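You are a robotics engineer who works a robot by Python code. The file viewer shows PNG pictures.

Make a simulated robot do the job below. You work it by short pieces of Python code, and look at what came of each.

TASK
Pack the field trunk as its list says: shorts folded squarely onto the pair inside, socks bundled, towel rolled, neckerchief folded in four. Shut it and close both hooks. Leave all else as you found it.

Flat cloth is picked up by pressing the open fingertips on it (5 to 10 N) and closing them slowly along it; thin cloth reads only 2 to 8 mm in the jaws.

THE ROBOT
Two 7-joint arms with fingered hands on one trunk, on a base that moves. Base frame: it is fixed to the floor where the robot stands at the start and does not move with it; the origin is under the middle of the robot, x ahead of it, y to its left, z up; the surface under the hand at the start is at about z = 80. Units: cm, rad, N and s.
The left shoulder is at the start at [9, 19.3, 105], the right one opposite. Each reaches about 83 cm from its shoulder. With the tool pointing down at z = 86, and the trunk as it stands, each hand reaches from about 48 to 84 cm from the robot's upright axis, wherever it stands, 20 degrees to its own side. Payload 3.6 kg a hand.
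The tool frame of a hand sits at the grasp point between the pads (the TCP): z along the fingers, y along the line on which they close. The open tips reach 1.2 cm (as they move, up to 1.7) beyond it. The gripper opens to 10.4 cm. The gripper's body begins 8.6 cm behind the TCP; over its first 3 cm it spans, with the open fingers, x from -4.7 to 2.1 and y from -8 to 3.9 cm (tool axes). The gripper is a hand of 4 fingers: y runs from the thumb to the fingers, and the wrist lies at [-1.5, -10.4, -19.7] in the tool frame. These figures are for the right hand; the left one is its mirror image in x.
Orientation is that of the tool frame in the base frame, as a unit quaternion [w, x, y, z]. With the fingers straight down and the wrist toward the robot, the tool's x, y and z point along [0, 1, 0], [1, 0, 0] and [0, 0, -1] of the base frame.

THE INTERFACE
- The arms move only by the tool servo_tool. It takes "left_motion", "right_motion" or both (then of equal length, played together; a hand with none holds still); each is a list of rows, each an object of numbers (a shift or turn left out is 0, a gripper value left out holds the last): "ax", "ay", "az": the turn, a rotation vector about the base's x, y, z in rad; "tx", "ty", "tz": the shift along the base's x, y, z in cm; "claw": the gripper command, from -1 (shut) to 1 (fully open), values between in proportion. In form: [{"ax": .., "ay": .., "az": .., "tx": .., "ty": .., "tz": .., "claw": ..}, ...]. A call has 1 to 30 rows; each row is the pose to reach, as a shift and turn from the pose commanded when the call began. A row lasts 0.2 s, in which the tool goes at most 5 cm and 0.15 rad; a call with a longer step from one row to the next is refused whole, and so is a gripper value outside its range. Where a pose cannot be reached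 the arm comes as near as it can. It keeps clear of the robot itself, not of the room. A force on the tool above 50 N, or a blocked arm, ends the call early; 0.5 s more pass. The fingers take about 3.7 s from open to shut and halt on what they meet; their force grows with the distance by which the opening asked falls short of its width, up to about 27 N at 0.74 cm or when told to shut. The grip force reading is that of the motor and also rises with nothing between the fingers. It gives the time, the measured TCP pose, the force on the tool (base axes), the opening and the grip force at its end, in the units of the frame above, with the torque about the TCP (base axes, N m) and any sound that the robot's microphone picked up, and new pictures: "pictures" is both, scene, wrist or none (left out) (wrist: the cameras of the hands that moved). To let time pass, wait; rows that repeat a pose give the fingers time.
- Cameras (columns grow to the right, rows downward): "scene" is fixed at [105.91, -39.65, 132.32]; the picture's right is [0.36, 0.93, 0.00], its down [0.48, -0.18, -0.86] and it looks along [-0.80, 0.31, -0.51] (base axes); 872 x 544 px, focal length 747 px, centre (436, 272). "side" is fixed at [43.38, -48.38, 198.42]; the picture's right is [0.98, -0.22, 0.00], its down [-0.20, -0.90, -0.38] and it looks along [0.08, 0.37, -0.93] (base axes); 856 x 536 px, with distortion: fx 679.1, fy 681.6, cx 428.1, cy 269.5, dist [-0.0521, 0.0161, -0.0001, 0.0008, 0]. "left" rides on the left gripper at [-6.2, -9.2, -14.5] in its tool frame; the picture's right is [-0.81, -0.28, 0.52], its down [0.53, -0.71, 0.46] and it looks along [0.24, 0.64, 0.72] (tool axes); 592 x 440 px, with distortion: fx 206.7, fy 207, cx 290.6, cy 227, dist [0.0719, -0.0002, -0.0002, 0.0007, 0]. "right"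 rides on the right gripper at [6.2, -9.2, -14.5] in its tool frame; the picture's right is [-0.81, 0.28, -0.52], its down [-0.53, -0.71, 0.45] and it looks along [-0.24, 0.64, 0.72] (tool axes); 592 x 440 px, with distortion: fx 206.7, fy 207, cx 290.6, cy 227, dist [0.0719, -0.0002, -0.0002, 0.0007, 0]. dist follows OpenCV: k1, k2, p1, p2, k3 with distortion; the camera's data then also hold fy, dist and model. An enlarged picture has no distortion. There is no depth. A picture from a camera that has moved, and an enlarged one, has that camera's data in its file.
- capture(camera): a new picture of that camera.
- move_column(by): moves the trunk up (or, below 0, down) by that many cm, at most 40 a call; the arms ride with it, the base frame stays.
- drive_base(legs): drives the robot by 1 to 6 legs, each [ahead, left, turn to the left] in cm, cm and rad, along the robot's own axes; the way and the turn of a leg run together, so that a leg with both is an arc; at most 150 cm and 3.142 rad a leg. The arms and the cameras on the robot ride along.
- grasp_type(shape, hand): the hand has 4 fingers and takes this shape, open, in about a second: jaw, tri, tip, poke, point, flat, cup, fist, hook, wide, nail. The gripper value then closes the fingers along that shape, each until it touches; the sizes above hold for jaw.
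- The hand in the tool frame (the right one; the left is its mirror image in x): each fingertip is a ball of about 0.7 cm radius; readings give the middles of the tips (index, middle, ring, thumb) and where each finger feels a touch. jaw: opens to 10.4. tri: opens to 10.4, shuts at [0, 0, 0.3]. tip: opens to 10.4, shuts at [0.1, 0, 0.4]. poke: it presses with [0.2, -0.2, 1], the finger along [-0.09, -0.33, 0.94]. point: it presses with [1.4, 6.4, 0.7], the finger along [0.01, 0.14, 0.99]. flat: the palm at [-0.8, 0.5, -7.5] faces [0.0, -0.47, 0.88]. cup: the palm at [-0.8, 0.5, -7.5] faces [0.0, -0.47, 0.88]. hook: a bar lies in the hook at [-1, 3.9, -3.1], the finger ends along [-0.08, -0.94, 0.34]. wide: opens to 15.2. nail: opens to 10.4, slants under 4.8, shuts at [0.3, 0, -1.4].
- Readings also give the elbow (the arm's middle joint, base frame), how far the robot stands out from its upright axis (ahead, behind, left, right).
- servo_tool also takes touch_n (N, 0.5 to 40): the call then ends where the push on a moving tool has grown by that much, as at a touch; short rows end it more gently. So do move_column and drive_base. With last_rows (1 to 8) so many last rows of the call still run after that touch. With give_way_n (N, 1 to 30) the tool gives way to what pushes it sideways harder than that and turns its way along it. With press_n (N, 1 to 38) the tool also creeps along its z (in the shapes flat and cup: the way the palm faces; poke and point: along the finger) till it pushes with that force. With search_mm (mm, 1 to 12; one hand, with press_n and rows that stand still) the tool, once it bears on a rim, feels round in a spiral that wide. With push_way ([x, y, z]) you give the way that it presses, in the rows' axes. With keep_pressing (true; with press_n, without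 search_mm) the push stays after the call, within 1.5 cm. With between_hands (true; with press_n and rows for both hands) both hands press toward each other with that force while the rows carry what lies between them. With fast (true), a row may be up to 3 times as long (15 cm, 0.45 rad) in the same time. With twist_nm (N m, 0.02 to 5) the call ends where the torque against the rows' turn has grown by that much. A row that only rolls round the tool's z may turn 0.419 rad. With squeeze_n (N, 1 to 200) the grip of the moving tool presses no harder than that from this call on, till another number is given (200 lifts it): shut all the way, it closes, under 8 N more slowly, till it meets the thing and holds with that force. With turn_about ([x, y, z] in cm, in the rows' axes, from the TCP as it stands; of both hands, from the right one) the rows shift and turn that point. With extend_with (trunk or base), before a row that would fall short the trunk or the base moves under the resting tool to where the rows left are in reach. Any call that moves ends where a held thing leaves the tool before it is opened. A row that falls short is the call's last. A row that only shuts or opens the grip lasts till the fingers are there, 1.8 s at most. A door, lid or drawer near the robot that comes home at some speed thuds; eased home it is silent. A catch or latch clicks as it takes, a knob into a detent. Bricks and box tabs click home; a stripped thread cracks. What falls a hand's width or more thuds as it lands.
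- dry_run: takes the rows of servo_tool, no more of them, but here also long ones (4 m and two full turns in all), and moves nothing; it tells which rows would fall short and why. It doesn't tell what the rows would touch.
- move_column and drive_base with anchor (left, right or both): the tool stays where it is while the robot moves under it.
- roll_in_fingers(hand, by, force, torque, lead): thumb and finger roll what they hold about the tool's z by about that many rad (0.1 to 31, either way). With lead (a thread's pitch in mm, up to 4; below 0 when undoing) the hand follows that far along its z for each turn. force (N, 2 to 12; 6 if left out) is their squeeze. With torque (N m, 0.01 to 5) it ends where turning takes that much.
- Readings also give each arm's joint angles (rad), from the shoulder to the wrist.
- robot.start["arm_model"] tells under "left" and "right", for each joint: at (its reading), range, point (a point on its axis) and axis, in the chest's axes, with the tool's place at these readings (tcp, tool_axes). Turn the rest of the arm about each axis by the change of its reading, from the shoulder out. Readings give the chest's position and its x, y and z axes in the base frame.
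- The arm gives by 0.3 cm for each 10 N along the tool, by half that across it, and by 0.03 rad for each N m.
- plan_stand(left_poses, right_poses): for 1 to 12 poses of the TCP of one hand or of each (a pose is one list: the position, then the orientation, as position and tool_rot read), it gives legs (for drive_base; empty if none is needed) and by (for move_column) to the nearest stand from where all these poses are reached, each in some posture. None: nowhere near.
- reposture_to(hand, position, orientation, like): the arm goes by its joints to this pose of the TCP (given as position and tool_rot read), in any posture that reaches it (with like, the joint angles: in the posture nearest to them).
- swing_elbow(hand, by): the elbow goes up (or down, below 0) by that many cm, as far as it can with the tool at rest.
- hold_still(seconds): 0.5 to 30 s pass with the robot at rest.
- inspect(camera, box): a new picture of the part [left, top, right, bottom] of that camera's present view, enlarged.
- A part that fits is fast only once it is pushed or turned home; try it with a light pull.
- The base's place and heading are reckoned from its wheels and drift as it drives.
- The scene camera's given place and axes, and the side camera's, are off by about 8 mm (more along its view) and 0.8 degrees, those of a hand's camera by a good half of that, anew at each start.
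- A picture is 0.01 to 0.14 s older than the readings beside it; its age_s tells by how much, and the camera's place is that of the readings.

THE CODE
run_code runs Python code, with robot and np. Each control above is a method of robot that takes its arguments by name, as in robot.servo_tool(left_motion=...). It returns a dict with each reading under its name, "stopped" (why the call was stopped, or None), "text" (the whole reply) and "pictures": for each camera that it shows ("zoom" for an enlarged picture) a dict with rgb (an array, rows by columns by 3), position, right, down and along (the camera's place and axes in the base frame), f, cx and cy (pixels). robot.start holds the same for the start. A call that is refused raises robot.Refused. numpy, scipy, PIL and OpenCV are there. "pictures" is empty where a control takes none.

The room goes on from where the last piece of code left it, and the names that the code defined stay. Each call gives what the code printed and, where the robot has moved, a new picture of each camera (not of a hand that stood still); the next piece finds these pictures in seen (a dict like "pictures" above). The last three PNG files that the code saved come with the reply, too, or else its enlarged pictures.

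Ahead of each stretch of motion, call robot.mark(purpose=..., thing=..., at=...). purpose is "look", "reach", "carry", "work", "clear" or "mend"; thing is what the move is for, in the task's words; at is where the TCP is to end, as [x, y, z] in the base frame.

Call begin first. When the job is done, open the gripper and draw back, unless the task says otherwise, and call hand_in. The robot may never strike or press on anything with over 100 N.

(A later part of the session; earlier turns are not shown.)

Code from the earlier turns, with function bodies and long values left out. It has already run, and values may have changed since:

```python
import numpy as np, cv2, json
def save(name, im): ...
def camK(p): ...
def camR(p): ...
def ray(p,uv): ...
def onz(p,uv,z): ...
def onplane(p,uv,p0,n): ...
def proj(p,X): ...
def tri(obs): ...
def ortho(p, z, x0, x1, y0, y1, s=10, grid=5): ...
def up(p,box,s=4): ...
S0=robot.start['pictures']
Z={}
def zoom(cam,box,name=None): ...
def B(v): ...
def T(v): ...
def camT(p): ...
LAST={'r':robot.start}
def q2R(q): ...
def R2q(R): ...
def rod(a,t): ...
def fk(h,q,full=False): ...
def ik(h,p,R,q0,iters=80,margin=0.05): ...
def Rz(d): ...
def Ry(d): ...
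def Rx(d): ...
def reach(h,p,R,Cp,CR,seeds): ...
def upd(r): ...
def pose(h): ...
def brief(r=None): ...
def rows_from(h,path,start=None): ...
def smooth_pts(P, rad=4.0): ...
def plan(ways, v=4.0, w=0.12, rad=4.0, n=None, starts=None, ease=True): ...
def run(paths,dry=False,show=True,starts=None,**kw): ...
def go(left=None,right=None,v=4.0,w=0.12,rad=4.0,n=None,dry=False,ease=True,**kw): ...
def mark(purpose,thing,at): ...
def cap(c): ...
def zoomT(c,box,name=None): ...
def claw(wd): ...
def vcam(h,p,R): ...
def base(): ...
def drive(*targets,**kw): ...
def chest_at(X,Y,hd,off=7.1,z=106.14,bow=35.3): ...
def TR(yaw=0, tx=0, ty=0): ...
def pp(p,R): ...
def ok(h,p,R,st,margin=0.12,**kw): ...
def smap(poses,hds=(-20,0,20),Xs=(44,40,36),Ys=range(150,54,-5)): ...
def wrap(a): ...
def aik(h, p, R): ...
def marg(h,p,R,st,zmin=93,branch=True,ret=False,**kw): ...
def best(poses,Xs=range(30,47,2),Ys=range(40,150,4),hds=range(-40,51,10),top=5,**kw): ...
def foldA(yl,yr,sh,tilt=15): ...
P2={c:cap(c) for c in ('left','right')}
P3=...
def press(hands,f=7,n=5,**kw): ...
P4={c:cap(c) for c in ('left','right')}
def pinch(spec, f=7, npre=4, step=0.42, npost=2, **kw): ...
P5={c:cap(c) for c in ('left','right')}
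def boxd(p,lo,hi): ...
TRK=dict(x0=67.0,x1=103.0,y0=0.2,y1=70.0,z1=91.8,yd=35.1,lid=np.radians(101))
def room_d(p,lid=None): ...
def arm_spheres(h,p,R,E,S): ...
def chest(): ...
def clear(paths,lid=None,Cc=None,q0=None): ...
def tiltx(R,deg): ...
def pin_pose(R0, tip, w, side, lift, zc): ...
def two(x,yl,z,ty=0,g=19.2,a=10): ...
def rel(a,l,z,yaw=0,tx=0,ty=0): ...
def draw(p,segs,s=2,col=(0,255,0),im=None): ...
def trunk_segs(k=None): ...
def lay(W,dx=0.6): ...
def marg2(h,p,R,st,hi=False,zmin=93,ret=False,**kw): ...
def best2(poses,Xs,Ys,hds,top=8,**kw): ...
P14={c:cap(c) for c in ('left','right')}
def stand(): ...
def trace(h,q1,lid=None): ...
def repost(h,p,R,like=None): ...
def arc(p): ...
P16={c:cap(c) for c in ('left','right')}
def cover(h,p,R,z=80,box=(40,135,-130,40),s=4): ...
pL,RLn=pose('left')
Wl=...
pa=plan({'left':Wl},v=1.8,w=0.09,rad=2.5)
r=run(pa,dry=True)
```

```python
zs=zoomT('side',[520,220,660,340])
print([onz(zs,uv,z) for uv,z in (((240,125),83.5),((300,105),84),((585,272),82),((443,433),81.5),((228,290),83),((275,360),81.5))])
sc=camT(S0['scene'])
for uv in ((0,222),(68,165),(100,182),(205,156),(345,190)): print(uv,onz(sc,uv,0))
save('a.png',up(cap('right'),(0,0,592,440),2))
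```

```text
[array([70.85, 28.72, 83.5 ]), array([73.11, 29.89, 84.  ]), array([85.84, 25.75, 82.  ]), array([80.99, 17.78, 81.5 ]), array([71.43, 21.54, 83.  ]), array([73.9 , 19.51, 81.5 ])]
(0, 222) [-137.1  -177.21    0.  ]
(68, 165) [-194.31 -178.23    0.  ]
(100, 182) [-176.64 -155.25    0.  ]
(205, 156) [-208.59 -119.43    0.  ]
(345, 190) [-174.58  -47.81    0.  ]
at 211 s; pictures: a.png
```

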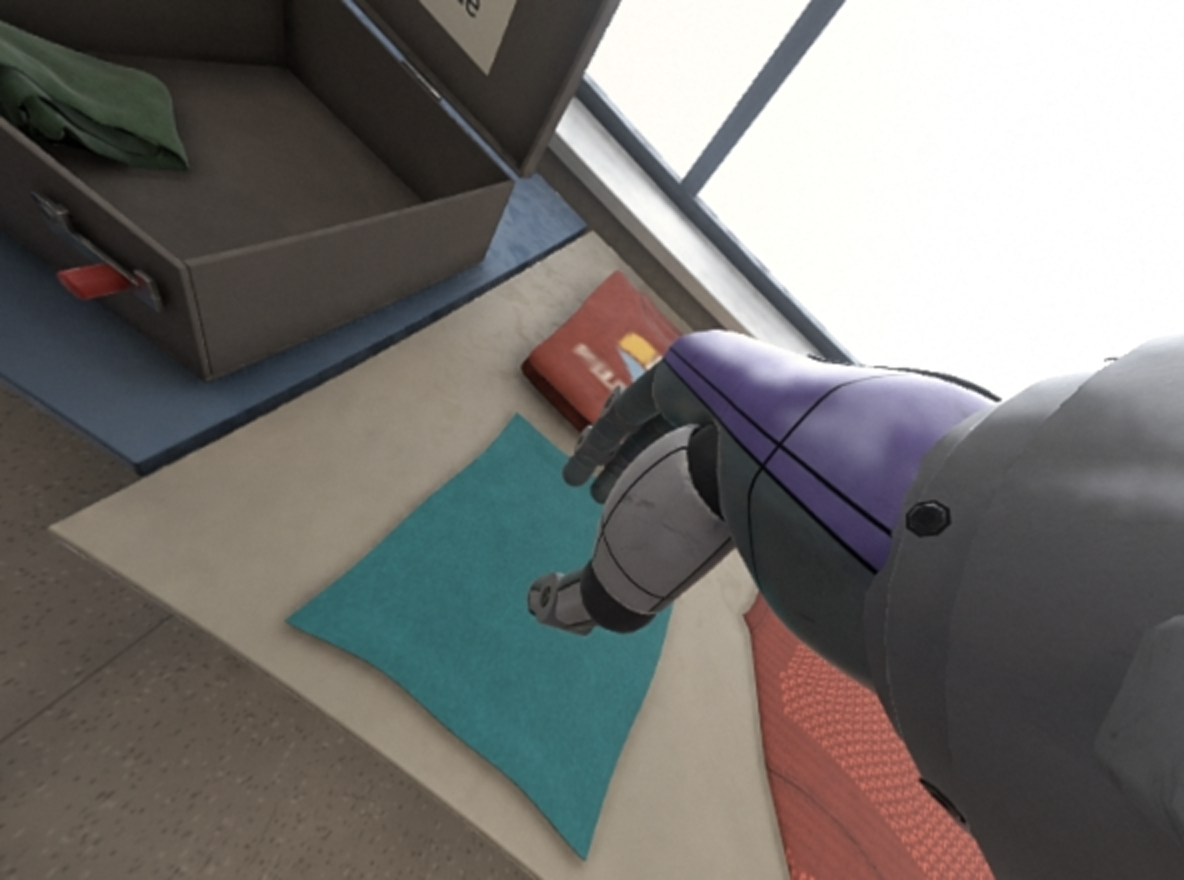

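```python
mark('look','towel',[69,-66,106])
drive((15,-76,-8))
P22={c:cap(c) for c in ('left','right')}
save('a.png',ortho(P22['left'],80.3,40,140,-185,-15,s=6,grid=10))
save('b.png',ortho(P22['right'],80.3,40,140,-185,-15,s=6,grid=10))
```

```text
legs [[6.432, -82.053, -0.068]]
L T [ 68.16 -66.86 106.  ] y [ 0.93 -0.37  0.  ] z [ 0.  0. -1.] F [ 0.46  0.21 -0.2 ] w 4.25 ff 0.2 q [ 2.56  1.03 -1.32  1.97  1.55 -1.53  0.72]
R T [  56.93 -115.39  103.  ] y [ 0.99  0.12 -0.01] z [-0.01 -0.   -1.  ] F [ 0.19 -0.9   0.  ] w 4.46 ff 0.0 q [ 2.06  1.35 -0.79  2.07  1.58 -1.59  0.46]
t 219.1 base T [ 15.7  -79.25] hd -7.5 chest [ 22.87 -80.36 106.18] bow 35.3 col [-27.9, 25.8]
at 219 s; pictures: scene, right, left, side, a.png, b.png
```

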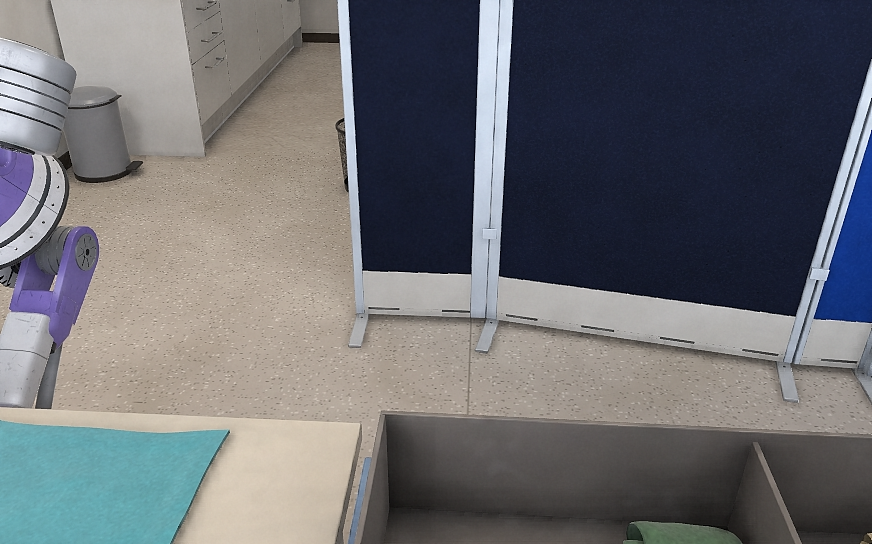

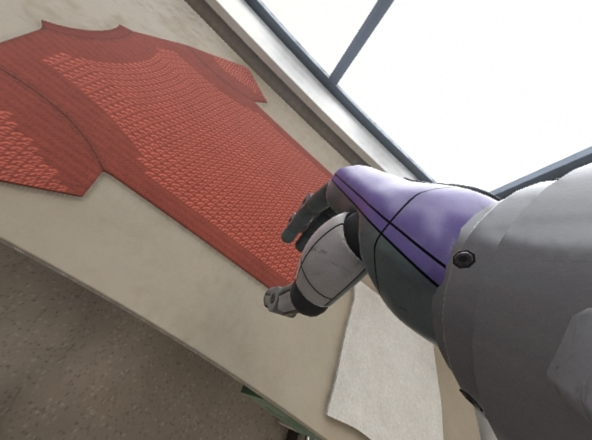

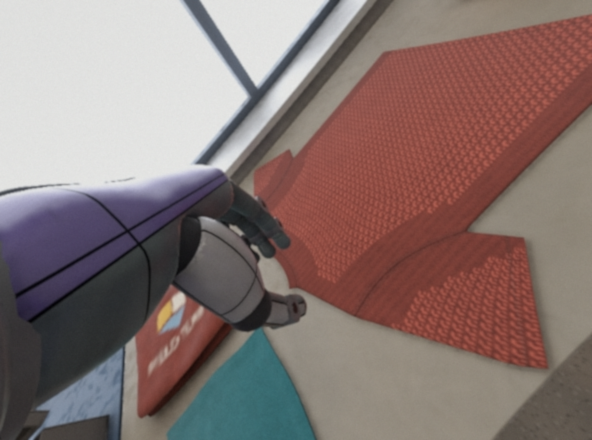

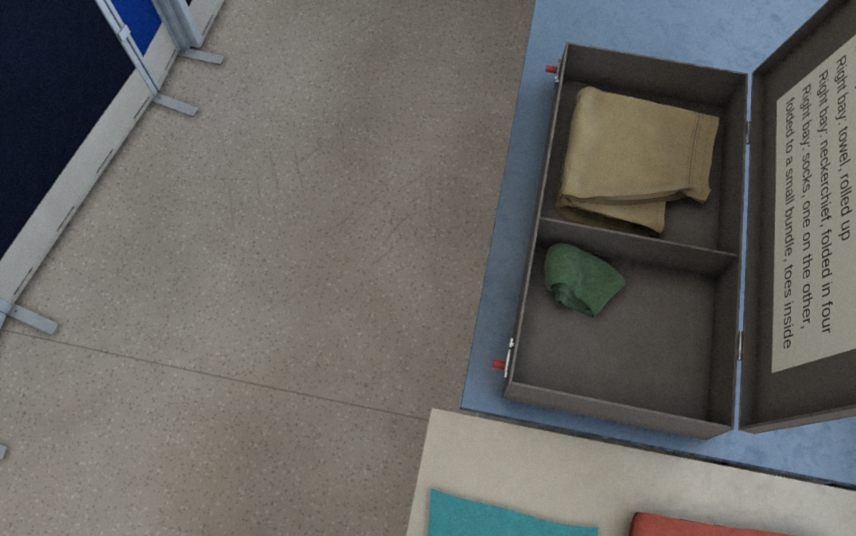

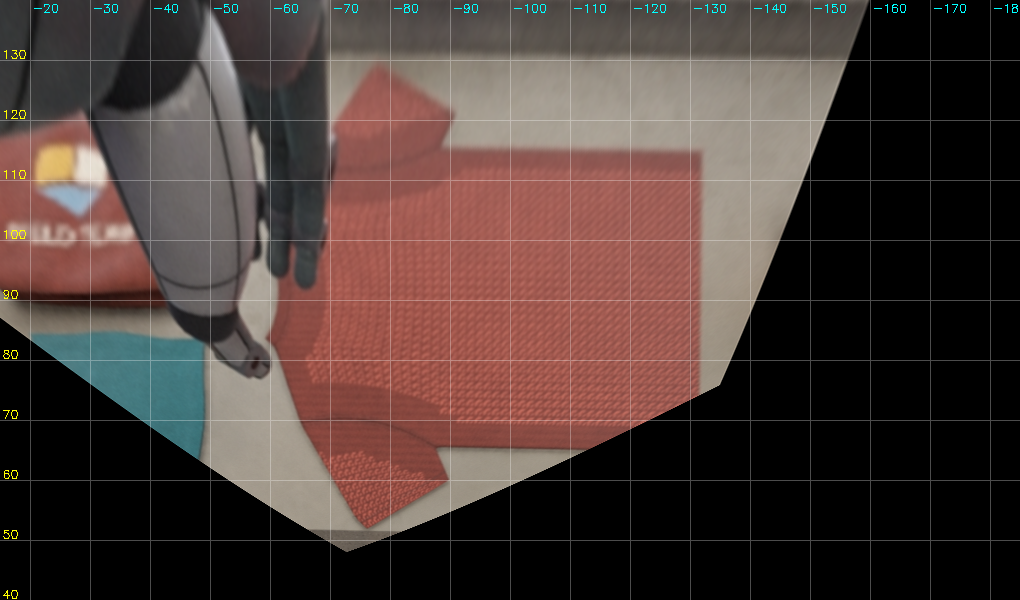

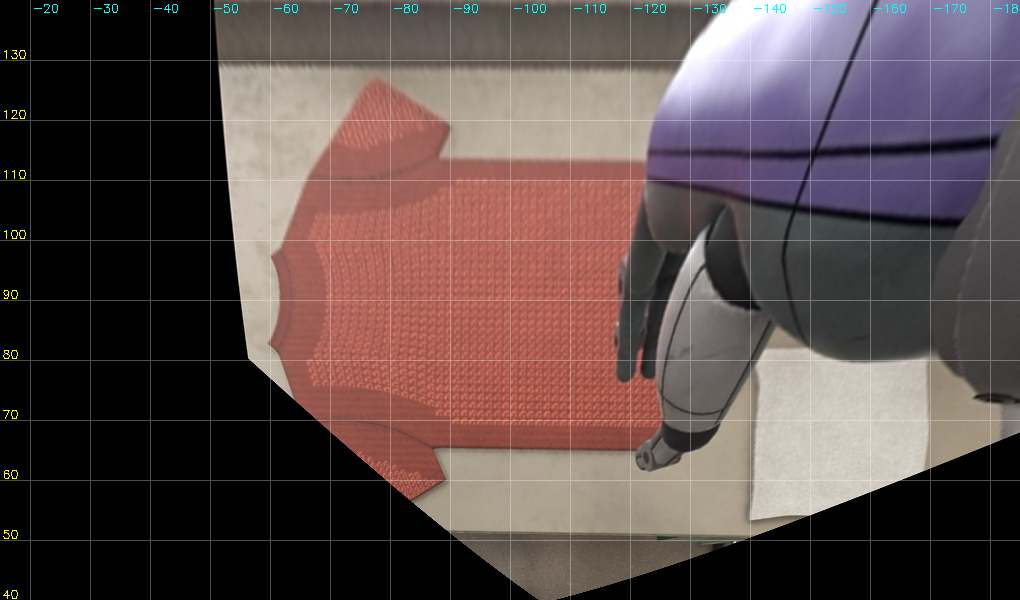

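```python
zoom('right',[320,330,440,440],'a.png'); zoom('left',[190,340,310,440],'b.png'); zoom('right',[215,365,335,440],'c.png');
```

```text
at 219 s; pictures: a.png, b.png, c.png
```

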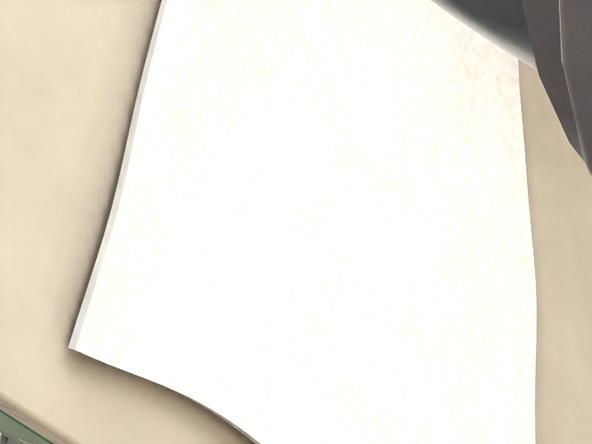

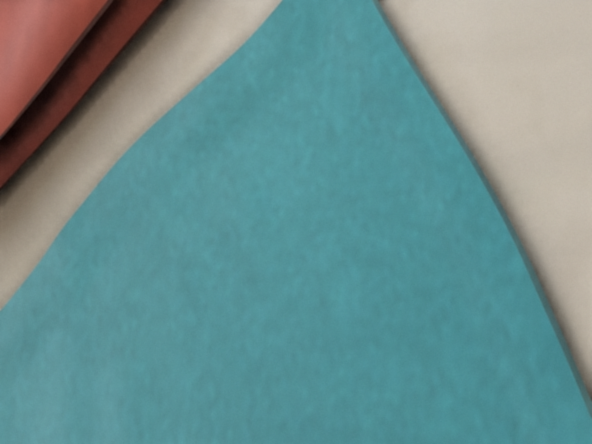

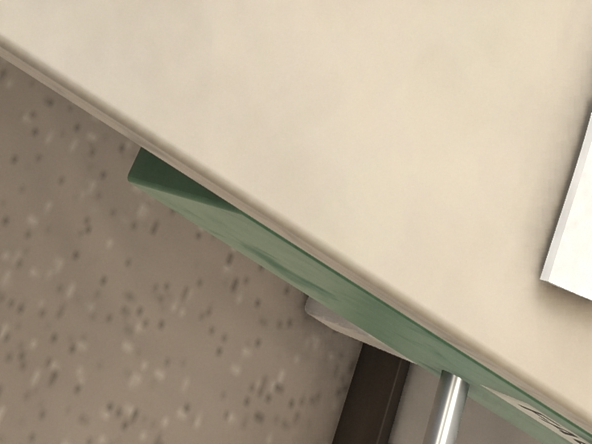

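```python
zc=zoomT('right',[215,365,335,440])
print('baseboard foot',onz(zc,(362,345),0),onz(zc,(333,440),0))
for z in (60,65,70): print('drawer corner',z,onz(zc,(128,180),z),'handle',onz(zc,(455,378),z),onz(zc,(440,440),z))
print('table edge',onz(zc,(0,42),80),onz(zc,(590,410),80))
print('table right end',[onz(P22['right'],uv,80) for uv in ((476,415),(484,438))])
print('white',[onz(P22['right'],uv,80.5) for uv in ((327,414),(355,287),(437,350),(443,435),(365,281))])
zoom('right',[420,380,520,440],'a.png'); zoom('left',[380,0,592,120],'b.png');
```

```text
baseboard foot [  54.   -184.56    0.  ] [  47.   -184.51    0.  ]
drawer corner 60 [  51.31 -132.37   60.  ] handle [  51.26 -152.13   60.  ] [  48.98 -152.15   60.  ]
drawer corner 65 [  50.95 -130.45   65.  ] handle [  50.91 -148.48   65.  ] [  48.82 -148.51   65.  ]
drawer corner 70 [  50.59 -128.52   70.  ] handle [  50.56 -144.84   70.  ] [  48.67 -144.86   70.  ]
table edge [  51.11 -119.17   80.  ] [  50.96 -143.05   80.  ]
table right end [array([  71.2 , -182.55,   80.  ]), array([  67.65, -183.64,   80.  ])]
white [array([  53.43, -139.88,   80.5 ]), array([  78.81, -141.06,   80.5 ]), array([  79.36, -170.43,   80.5 ]), array([  62.19, -168.7 ,   80.5 ]), array([  82.65, -143.86,   80.5 ])]
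at 219 s; pictures: a.png, b.png
```

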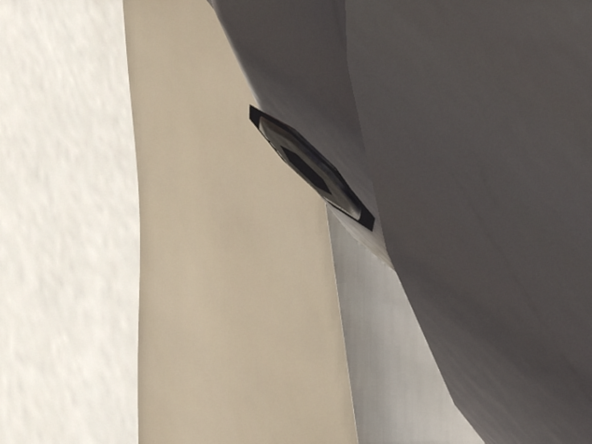

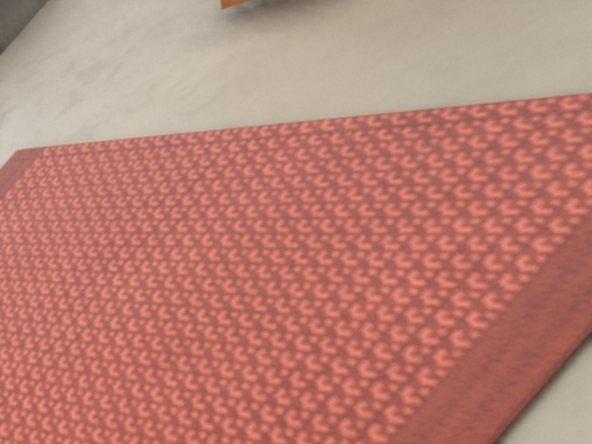

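```python
print(LAST['r']['stands out'],T(LAST['r']['right_elbow']))
mark('reach','towel',[62,-118,106])
drive((8,-116,-24))
P23={c:cap(c) for c in ('left','right')}
save('a.png',ortho(P23['left'],80.3,40,140,-190,-100,s=8,grid=10))
save('b.png',ortho(P23['right'],80.3,40,140,-190,-100,s=8,grid=10))
```

```text
[57.0, 29.0, 52.0, 56.0] [  26.84 -130.58  106.  ]
legs [[2.576, -37.588, -0.288]]
L T [  62.15 -118.61  106.  ] y [ 0.79 -0.62  0.  ] z [ 0.  0. -1.] F [ 0.45 -0.02  0.2 ] w 4.25 ff 0.0 q [ 2.56  1.03 -1.32  1.97  1.55 -1.53  0.72]
R T [  37.84 -162.1   102.99] y [ 0.99 -0.16 -0.01] z [-0.01 -0.   -1.  ] F [-0.35 -0.93  0.  ] w 4.46 ff 0.0 q [ 2.06  1.35 -0.79  2.07  1.58 -1.59  0.46]
t 223.2 base T [   8.07 -115.68] hd -24.0 chest [  14.89 -118.96  106.18] bow 35.3 col [-27.9, 25.8]
at 223 s; pictures: scene, right, left, side, a.png, b.png
```

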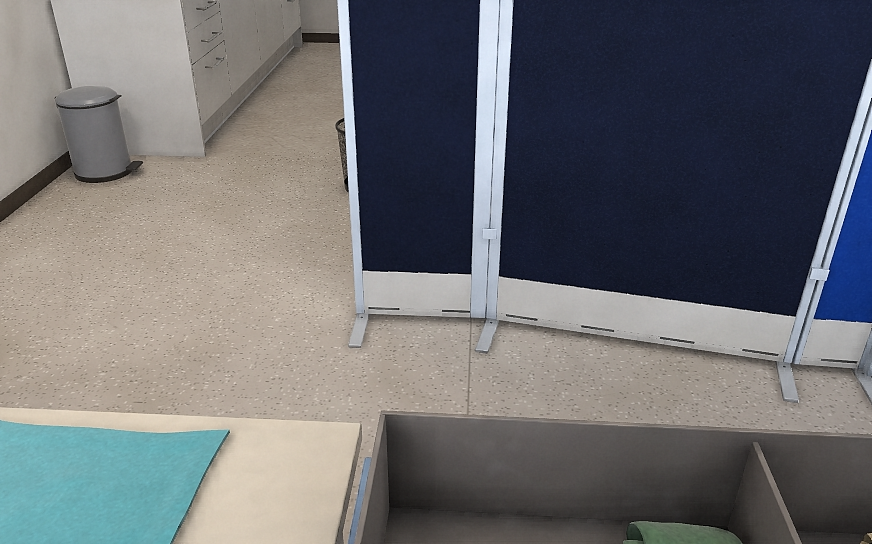

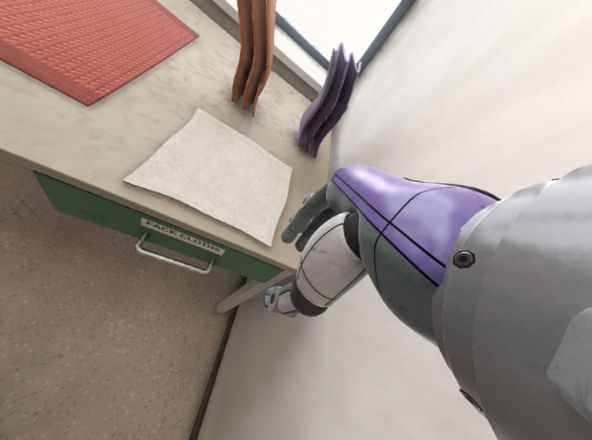

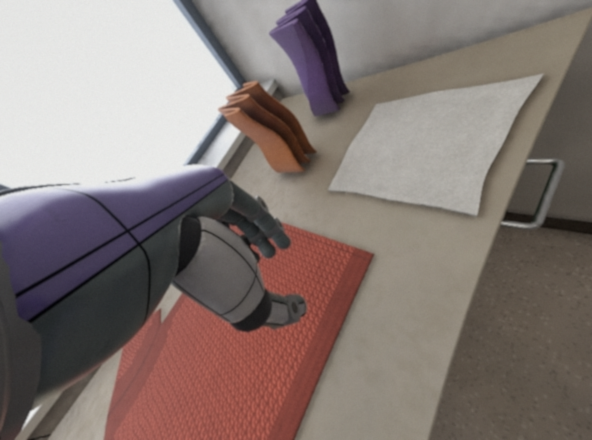

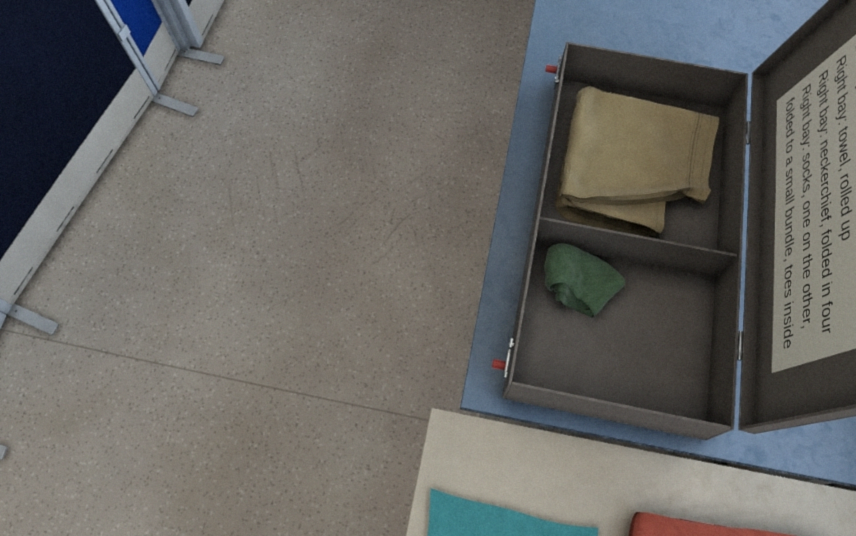

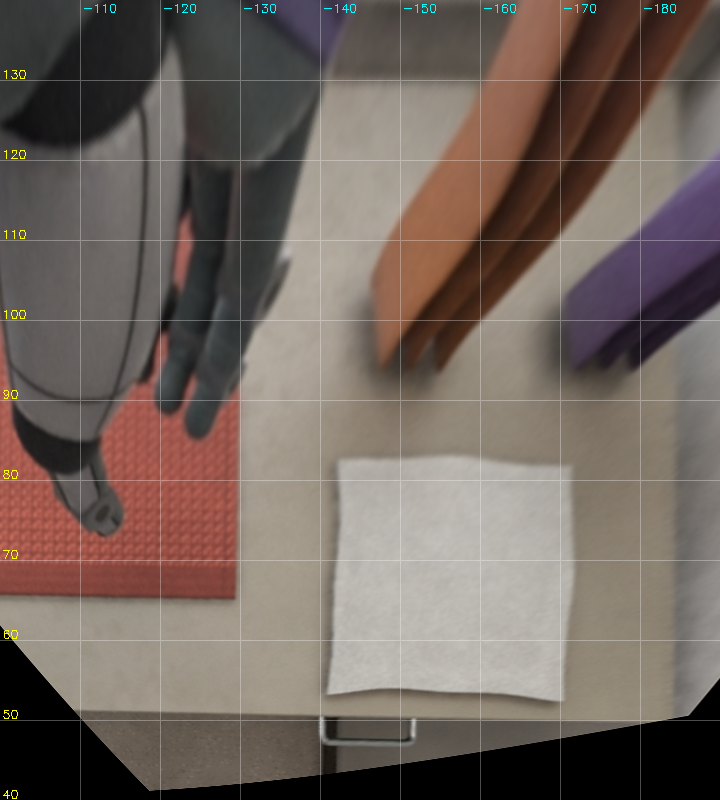

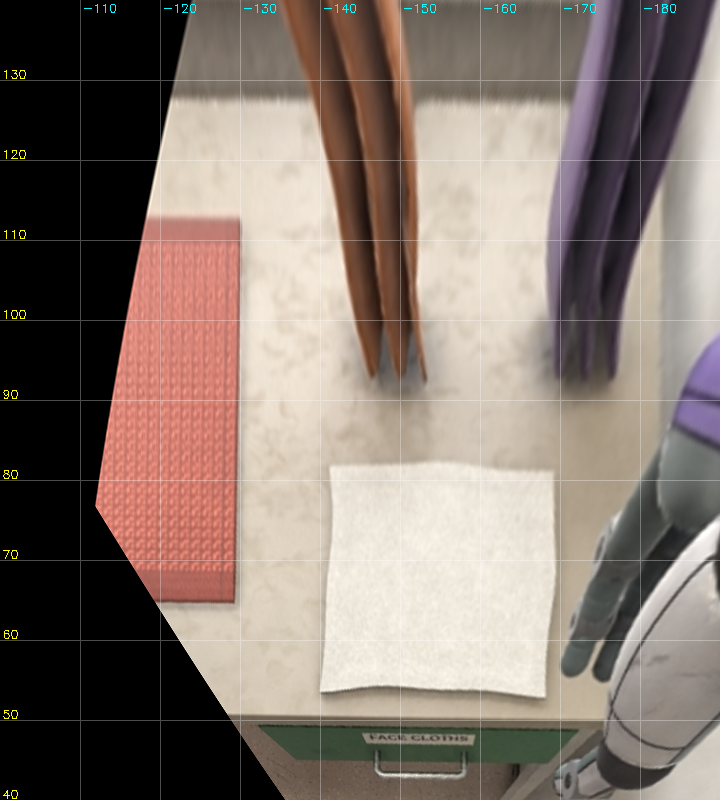

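```python
zoom('right',[100,0,380,290],'a.png'); zoom('left',[200,0,480,220],'b.png')
save('c.png',np.hstack([up(P2['right'],(110,25,290,220),4),cv2.resize(up(P3['right'],(215,15,360,250),4),None,fx=780/940,fy=780/940)]))
```

```text
at 223 s; pictures: a.png, b.png, c.png
```

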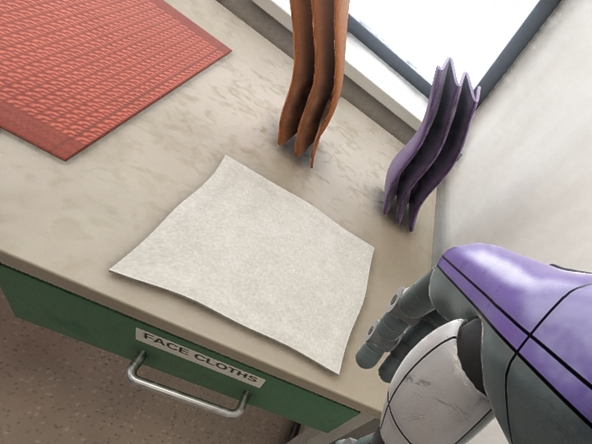

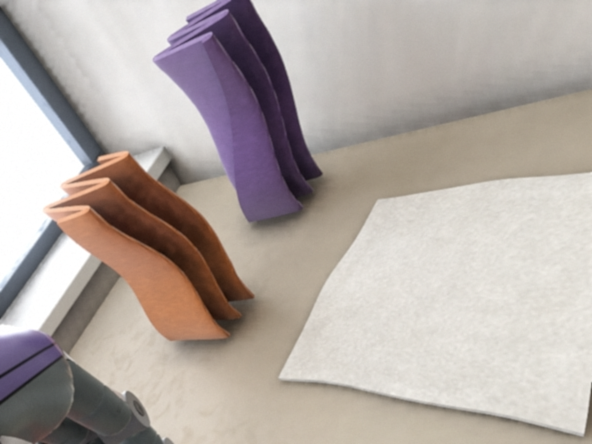

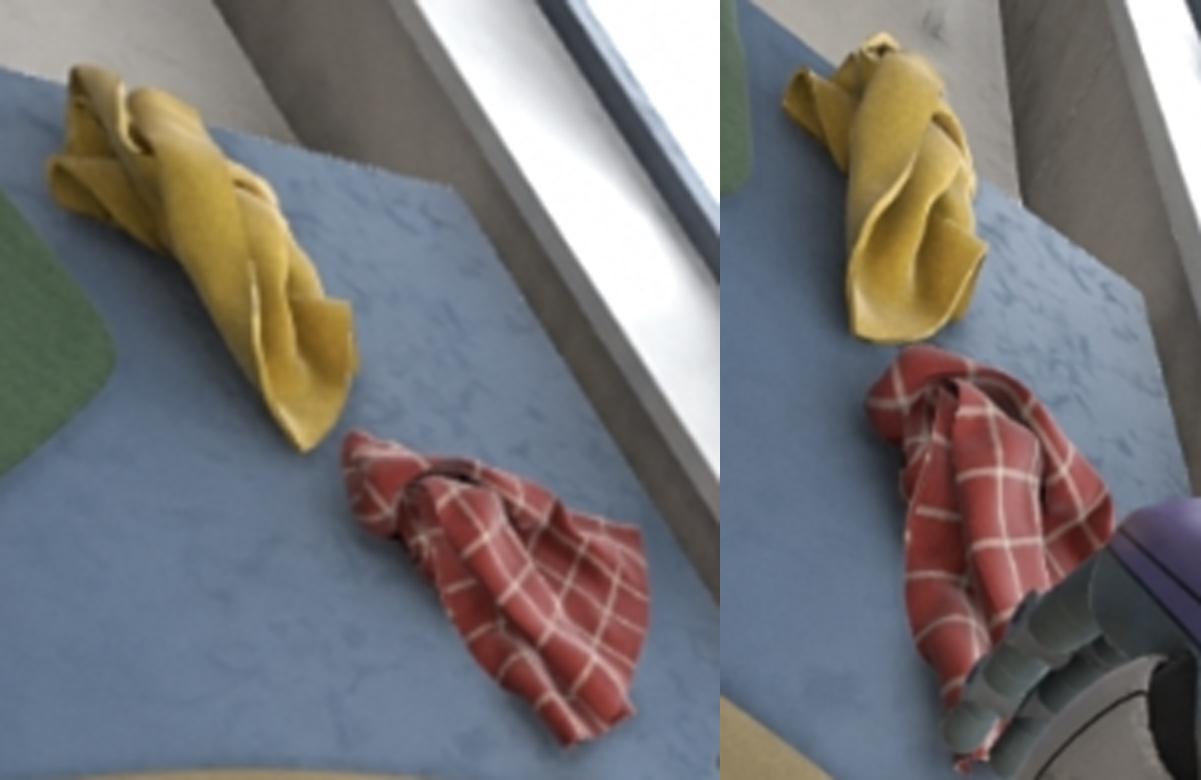

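```python
mark('reach','towel',[76,120,103])
drive((10,18,0),(26,150,0))
P24={c:cap(c) for c in ('left','right')}
save('a.png',ortho(P24['left'],81.5,55,140,105,195,s=9,grid=10))
save('b.png',ortho(P24['right'],81.5,55,140,105,195,s=9,grid=10))
```

```text
legs [[-26.112, 132.121, 0.419], [16.0, 132.0, 0.0]]
L T [ 86.27 169.56 106.02] y [ 0.96 -0.28  0.  ] z [ 0.  0. -1.] F [ 0.5   0.12 -0.2 ] w 4.25 ff 0.1 q [ 2.56  1.03 -1.32  1.97  1.55 -1.53  0.72]
R T [ 79.8  120.17 102.99] y [ 0.98  0.21 -0.01] z [-0.01 -0.   -1.  ] F [-0.07 -0.58 -0.1 ] w 4.46 ff 0.0 q [ 2.06  1.34 -0.79  2.07  1.58 -1.6   0.46]
t 246.4 base T [ 34.72 152.36] hd -2.3 chest [ 42.5  151.74 106.19] bow 35.3 col [-27.9, 25.8]
at 246 s; pictures: scene, right, left, side, a.png, b.png
```

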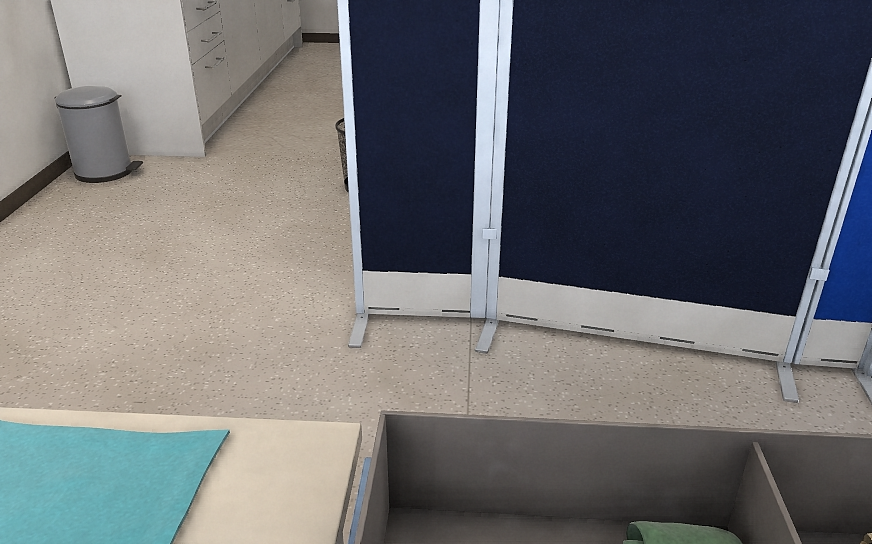

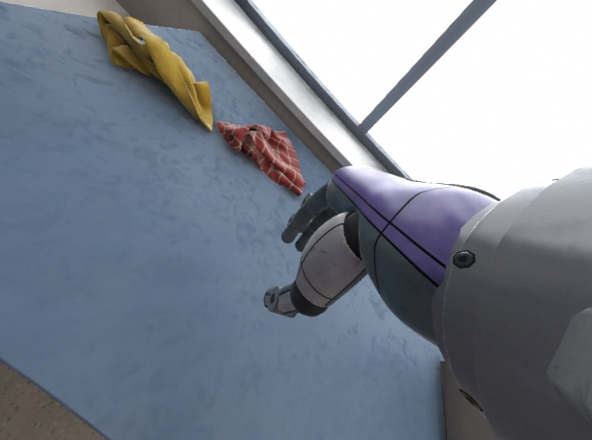

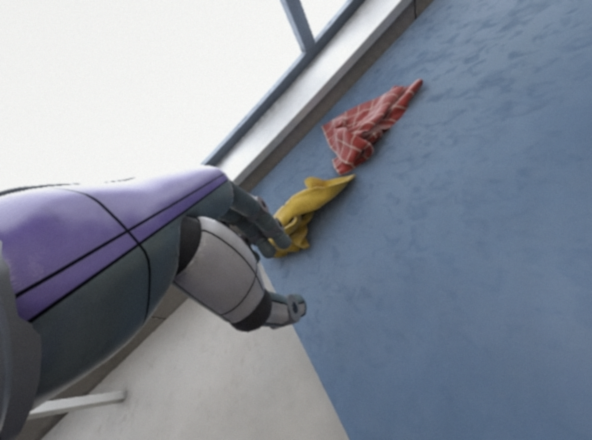

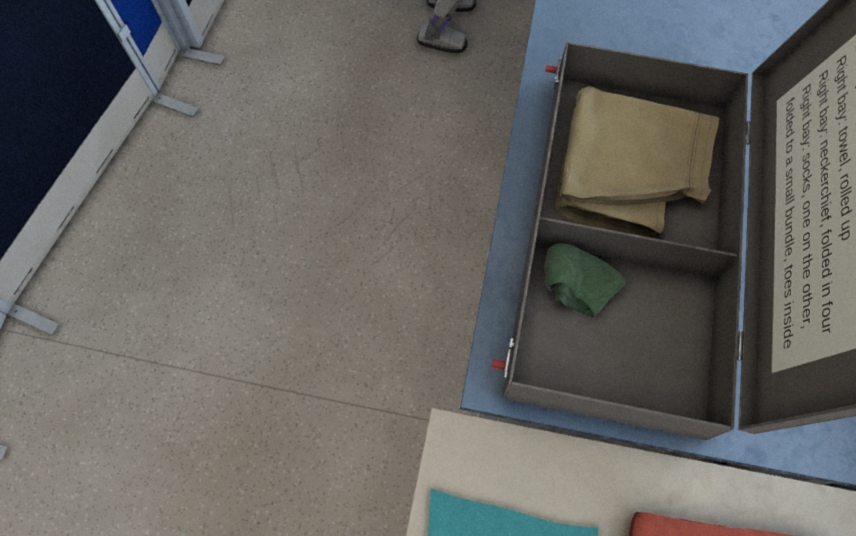

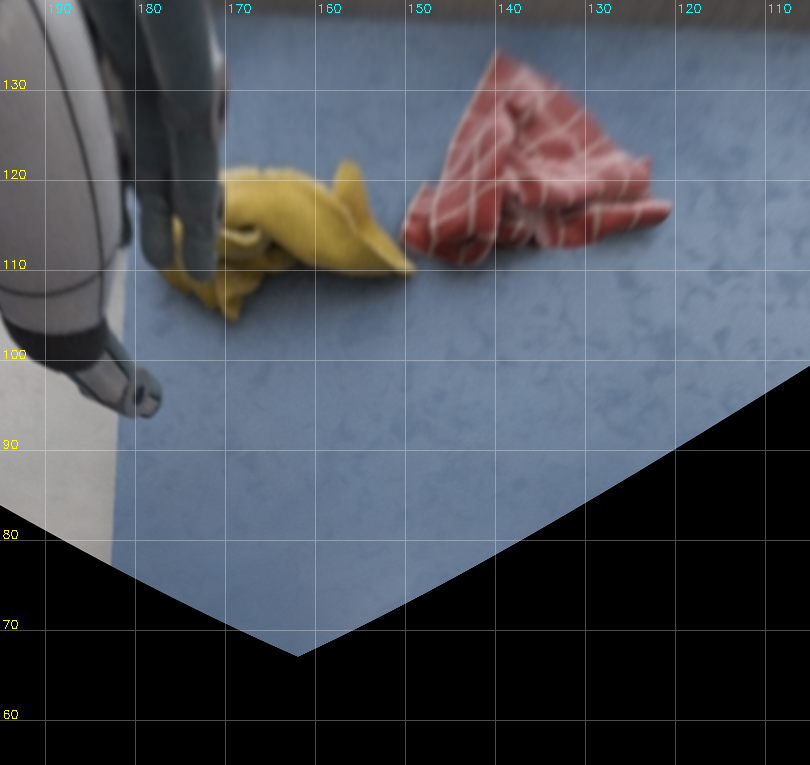

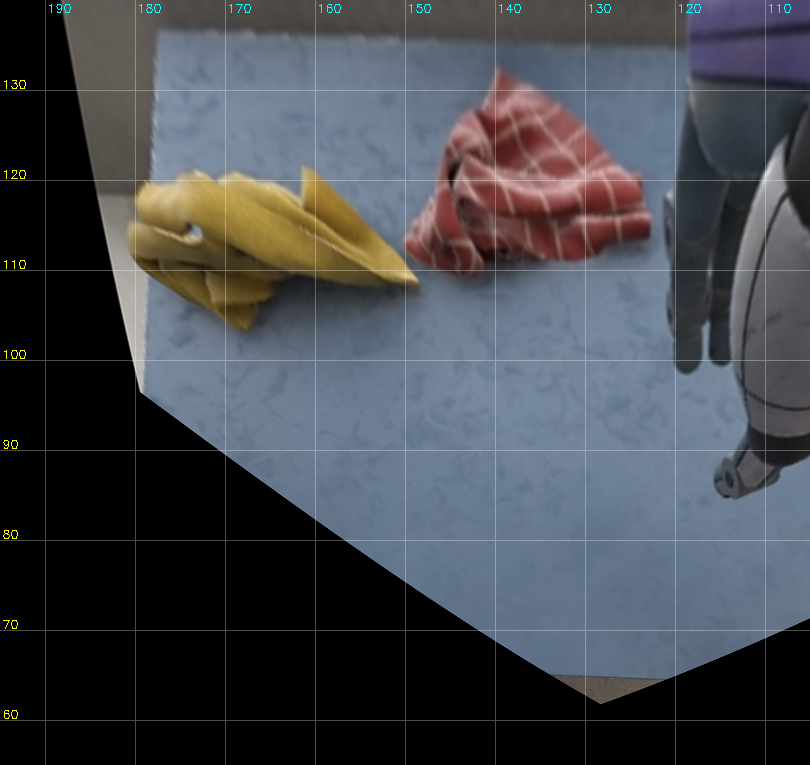

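```python
Z['y1']=zoomT('right',[85,0,235,140],'a.png'); Z['y2']=zoomT('left',[255,160,375,270],'b.png'); Z['n1']=zoomT('right',[205,105,325,205],'c.png')
```

```text
at 246 s; pictures: a.png, b.png, c.png
```

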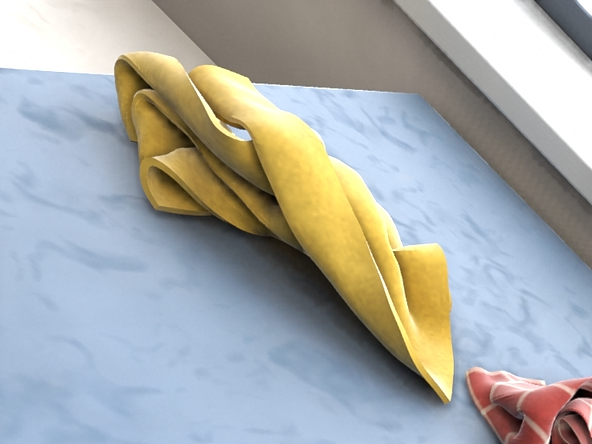

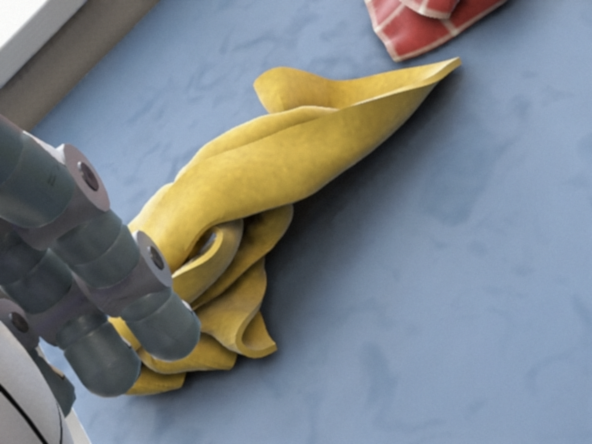

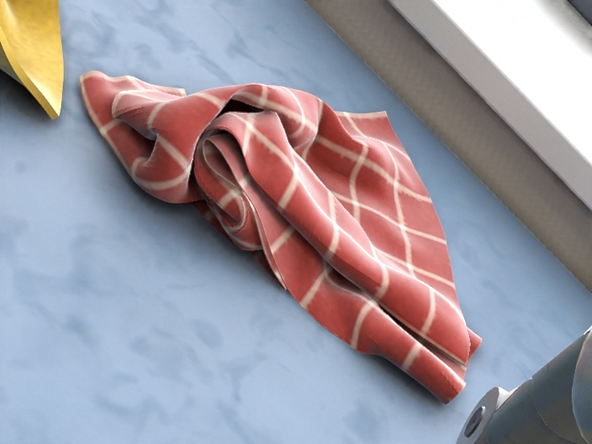

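```python
print('A',tri([(Z['y1'],(447,403)),(Z['y2'],(460,60))]))
print('C',tri([(Z['y1'],(210,213)),(Z['y2'],(277,348))]),tri([(Z['y1'],(153,208)),(Z['y2'],(277,348))]))
print('ear',tri([(Z['y1'],(440,245)),(Z['y2'],(280,68))]),tri([(Z['y1'],(393,250)),(Z['y2'],(255,85))]))
print('back',[onz(Z['y1'],(250,82),z) for z in (82,84,86)])
print('neck corner',onz(Z['n1'],(80,75),80.5),onz(Z['n1'],(80,75),82))
ims=[up(P4['right'],(235,0,335,90),6),up(P5['right'],(225,5,325,110),6)[:540],up(P2['left'],(255,135,355,225),6)]
ims2=[up(P14['right'],(185,65,295,175),6)[:540,:600],up(cap('right'),(90,0,190,90),6),up(P16['left'],(240,105,340,195),6)]
save('a.png',np.vstack([np.hstack(ims),np.hstack(ims2)]))
```

```text
A (array([109.5 , 148.76,  81.  ]), [0.39, 0.39])
C (array([107.04, 168.68,  79.23]), [1.03, 1.03]) (array([104.5 , 168.82,  80.41]), [0.35, 0.35])
ear (array([115.38, 156.56,  86.  ]), [0.18, 0.18]) (array([114.41, 158.51,  85.4 ]), [1.65, 1.65])
back [array([118.95, 177.47,  82.  ]), array([116.17, 174.49,  84.  ]), array([113.4, 171.5,  86. ])]
neck corner [113.58 150.83  80.5 ] [111.8  149.76  82.  ]
at 246 s; pictures: a.png
```

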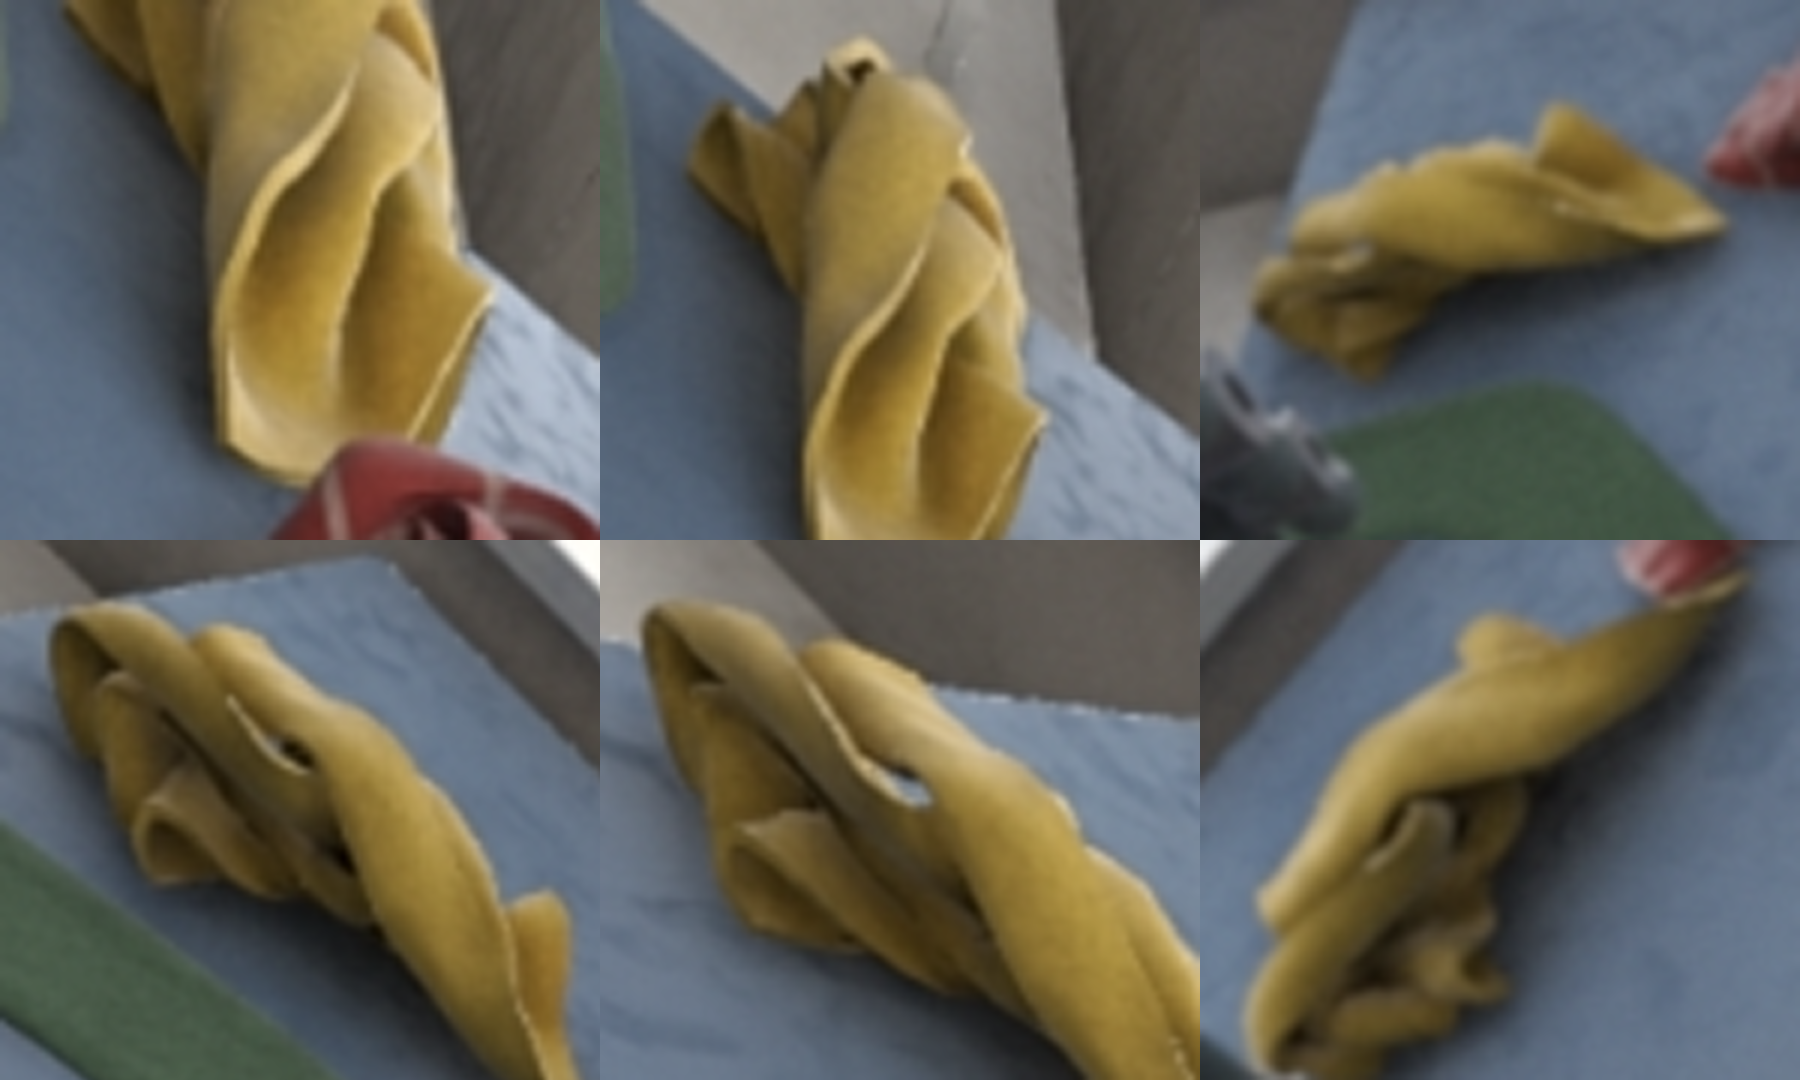

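```python
for st in (stand(),(40,148,-2),(42,145,0),(38,140,0)):
    print(np.round(st,1),[marg2('left',p,R,st) for p,R in (([110,152.5,81.3],TR(-10)),([110,152.5,81.3],TR(-30)),([107,153,92],TR(-10)),([98,155,125],TR(-30,0,-40)),([95,155,135],TR(-30,0,-55)))])
```

```text
[ 34.7 152.4  -2.3] [0.4, 0.27, 0.65, 0.54, 0.51]
[ 40 148  -2] [0.82, 0.83, 0.71, 0.5, 0.45]
[ 42 145   0] [0.89, 0.91, 0.71, 0.5, 0.44]
[ 38 140   0] [0.8, 0.68, 0.77, 0.57, 0.52]
at 246 s; pictures: none, as the robot has not moved
```

```python
mark('reach','towel',[109.5,152.5,81.3])
pa=plan({'left':[([108.5,153,89.5],TR(-10),claw(3.4))]},v=3.5); r=run(pa,dry=True)
if 'every row is in reach' in r['text']:
    run(pa)
    Z['y3']=zoomT('left',[230,180,400,340],'a.png'); Z['y4']=zoomT('right',[150,50,270,160],'b.png')
    save('c.png',ortho(Z['y3'],81,100,122,140,165,s=30,grid=2))
```

```text
dry: every row is in reach
left fingertips at the last pose, as now bent (base frame): [[164.0, 92.5, 89.1], [165.0, 93.8, 89.1], [166.0, 95.1, 89.5], [159.6, 96.2, 89.2]]
L T [108.43 153.04  89.46] y [ 0.98 -0.17  0.  ] z [ 0.  0. -1.] F [0.29 0.57 0.  ] w 3.48 ff 0.2 q [ 2.24  0.25 -1.52  0.99  1.19 -1.13  0.69]
R T [ 79.81 120.24 103.01] y [ 0.98  0.21 -0.01] z [-0.01 -0.   -1.  ] F [ 0.02 -0.76  0.1 ] w 4.46 ff 0.1 q [ 2.06  1.35 -0.79  2.07  1.58 -1.59  0.46]
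t 249.3 base T [ 34.72 152.37] hd -2.3 chest [ 42.49 151.79 106.27] bow 35.3 col [-27.9, 25.8]
   > left joints allow a turn about the tool's z of: [0.698, -0.873]
at 249 s; pictures: scene, left, side, a.png, b.png, c.png
```

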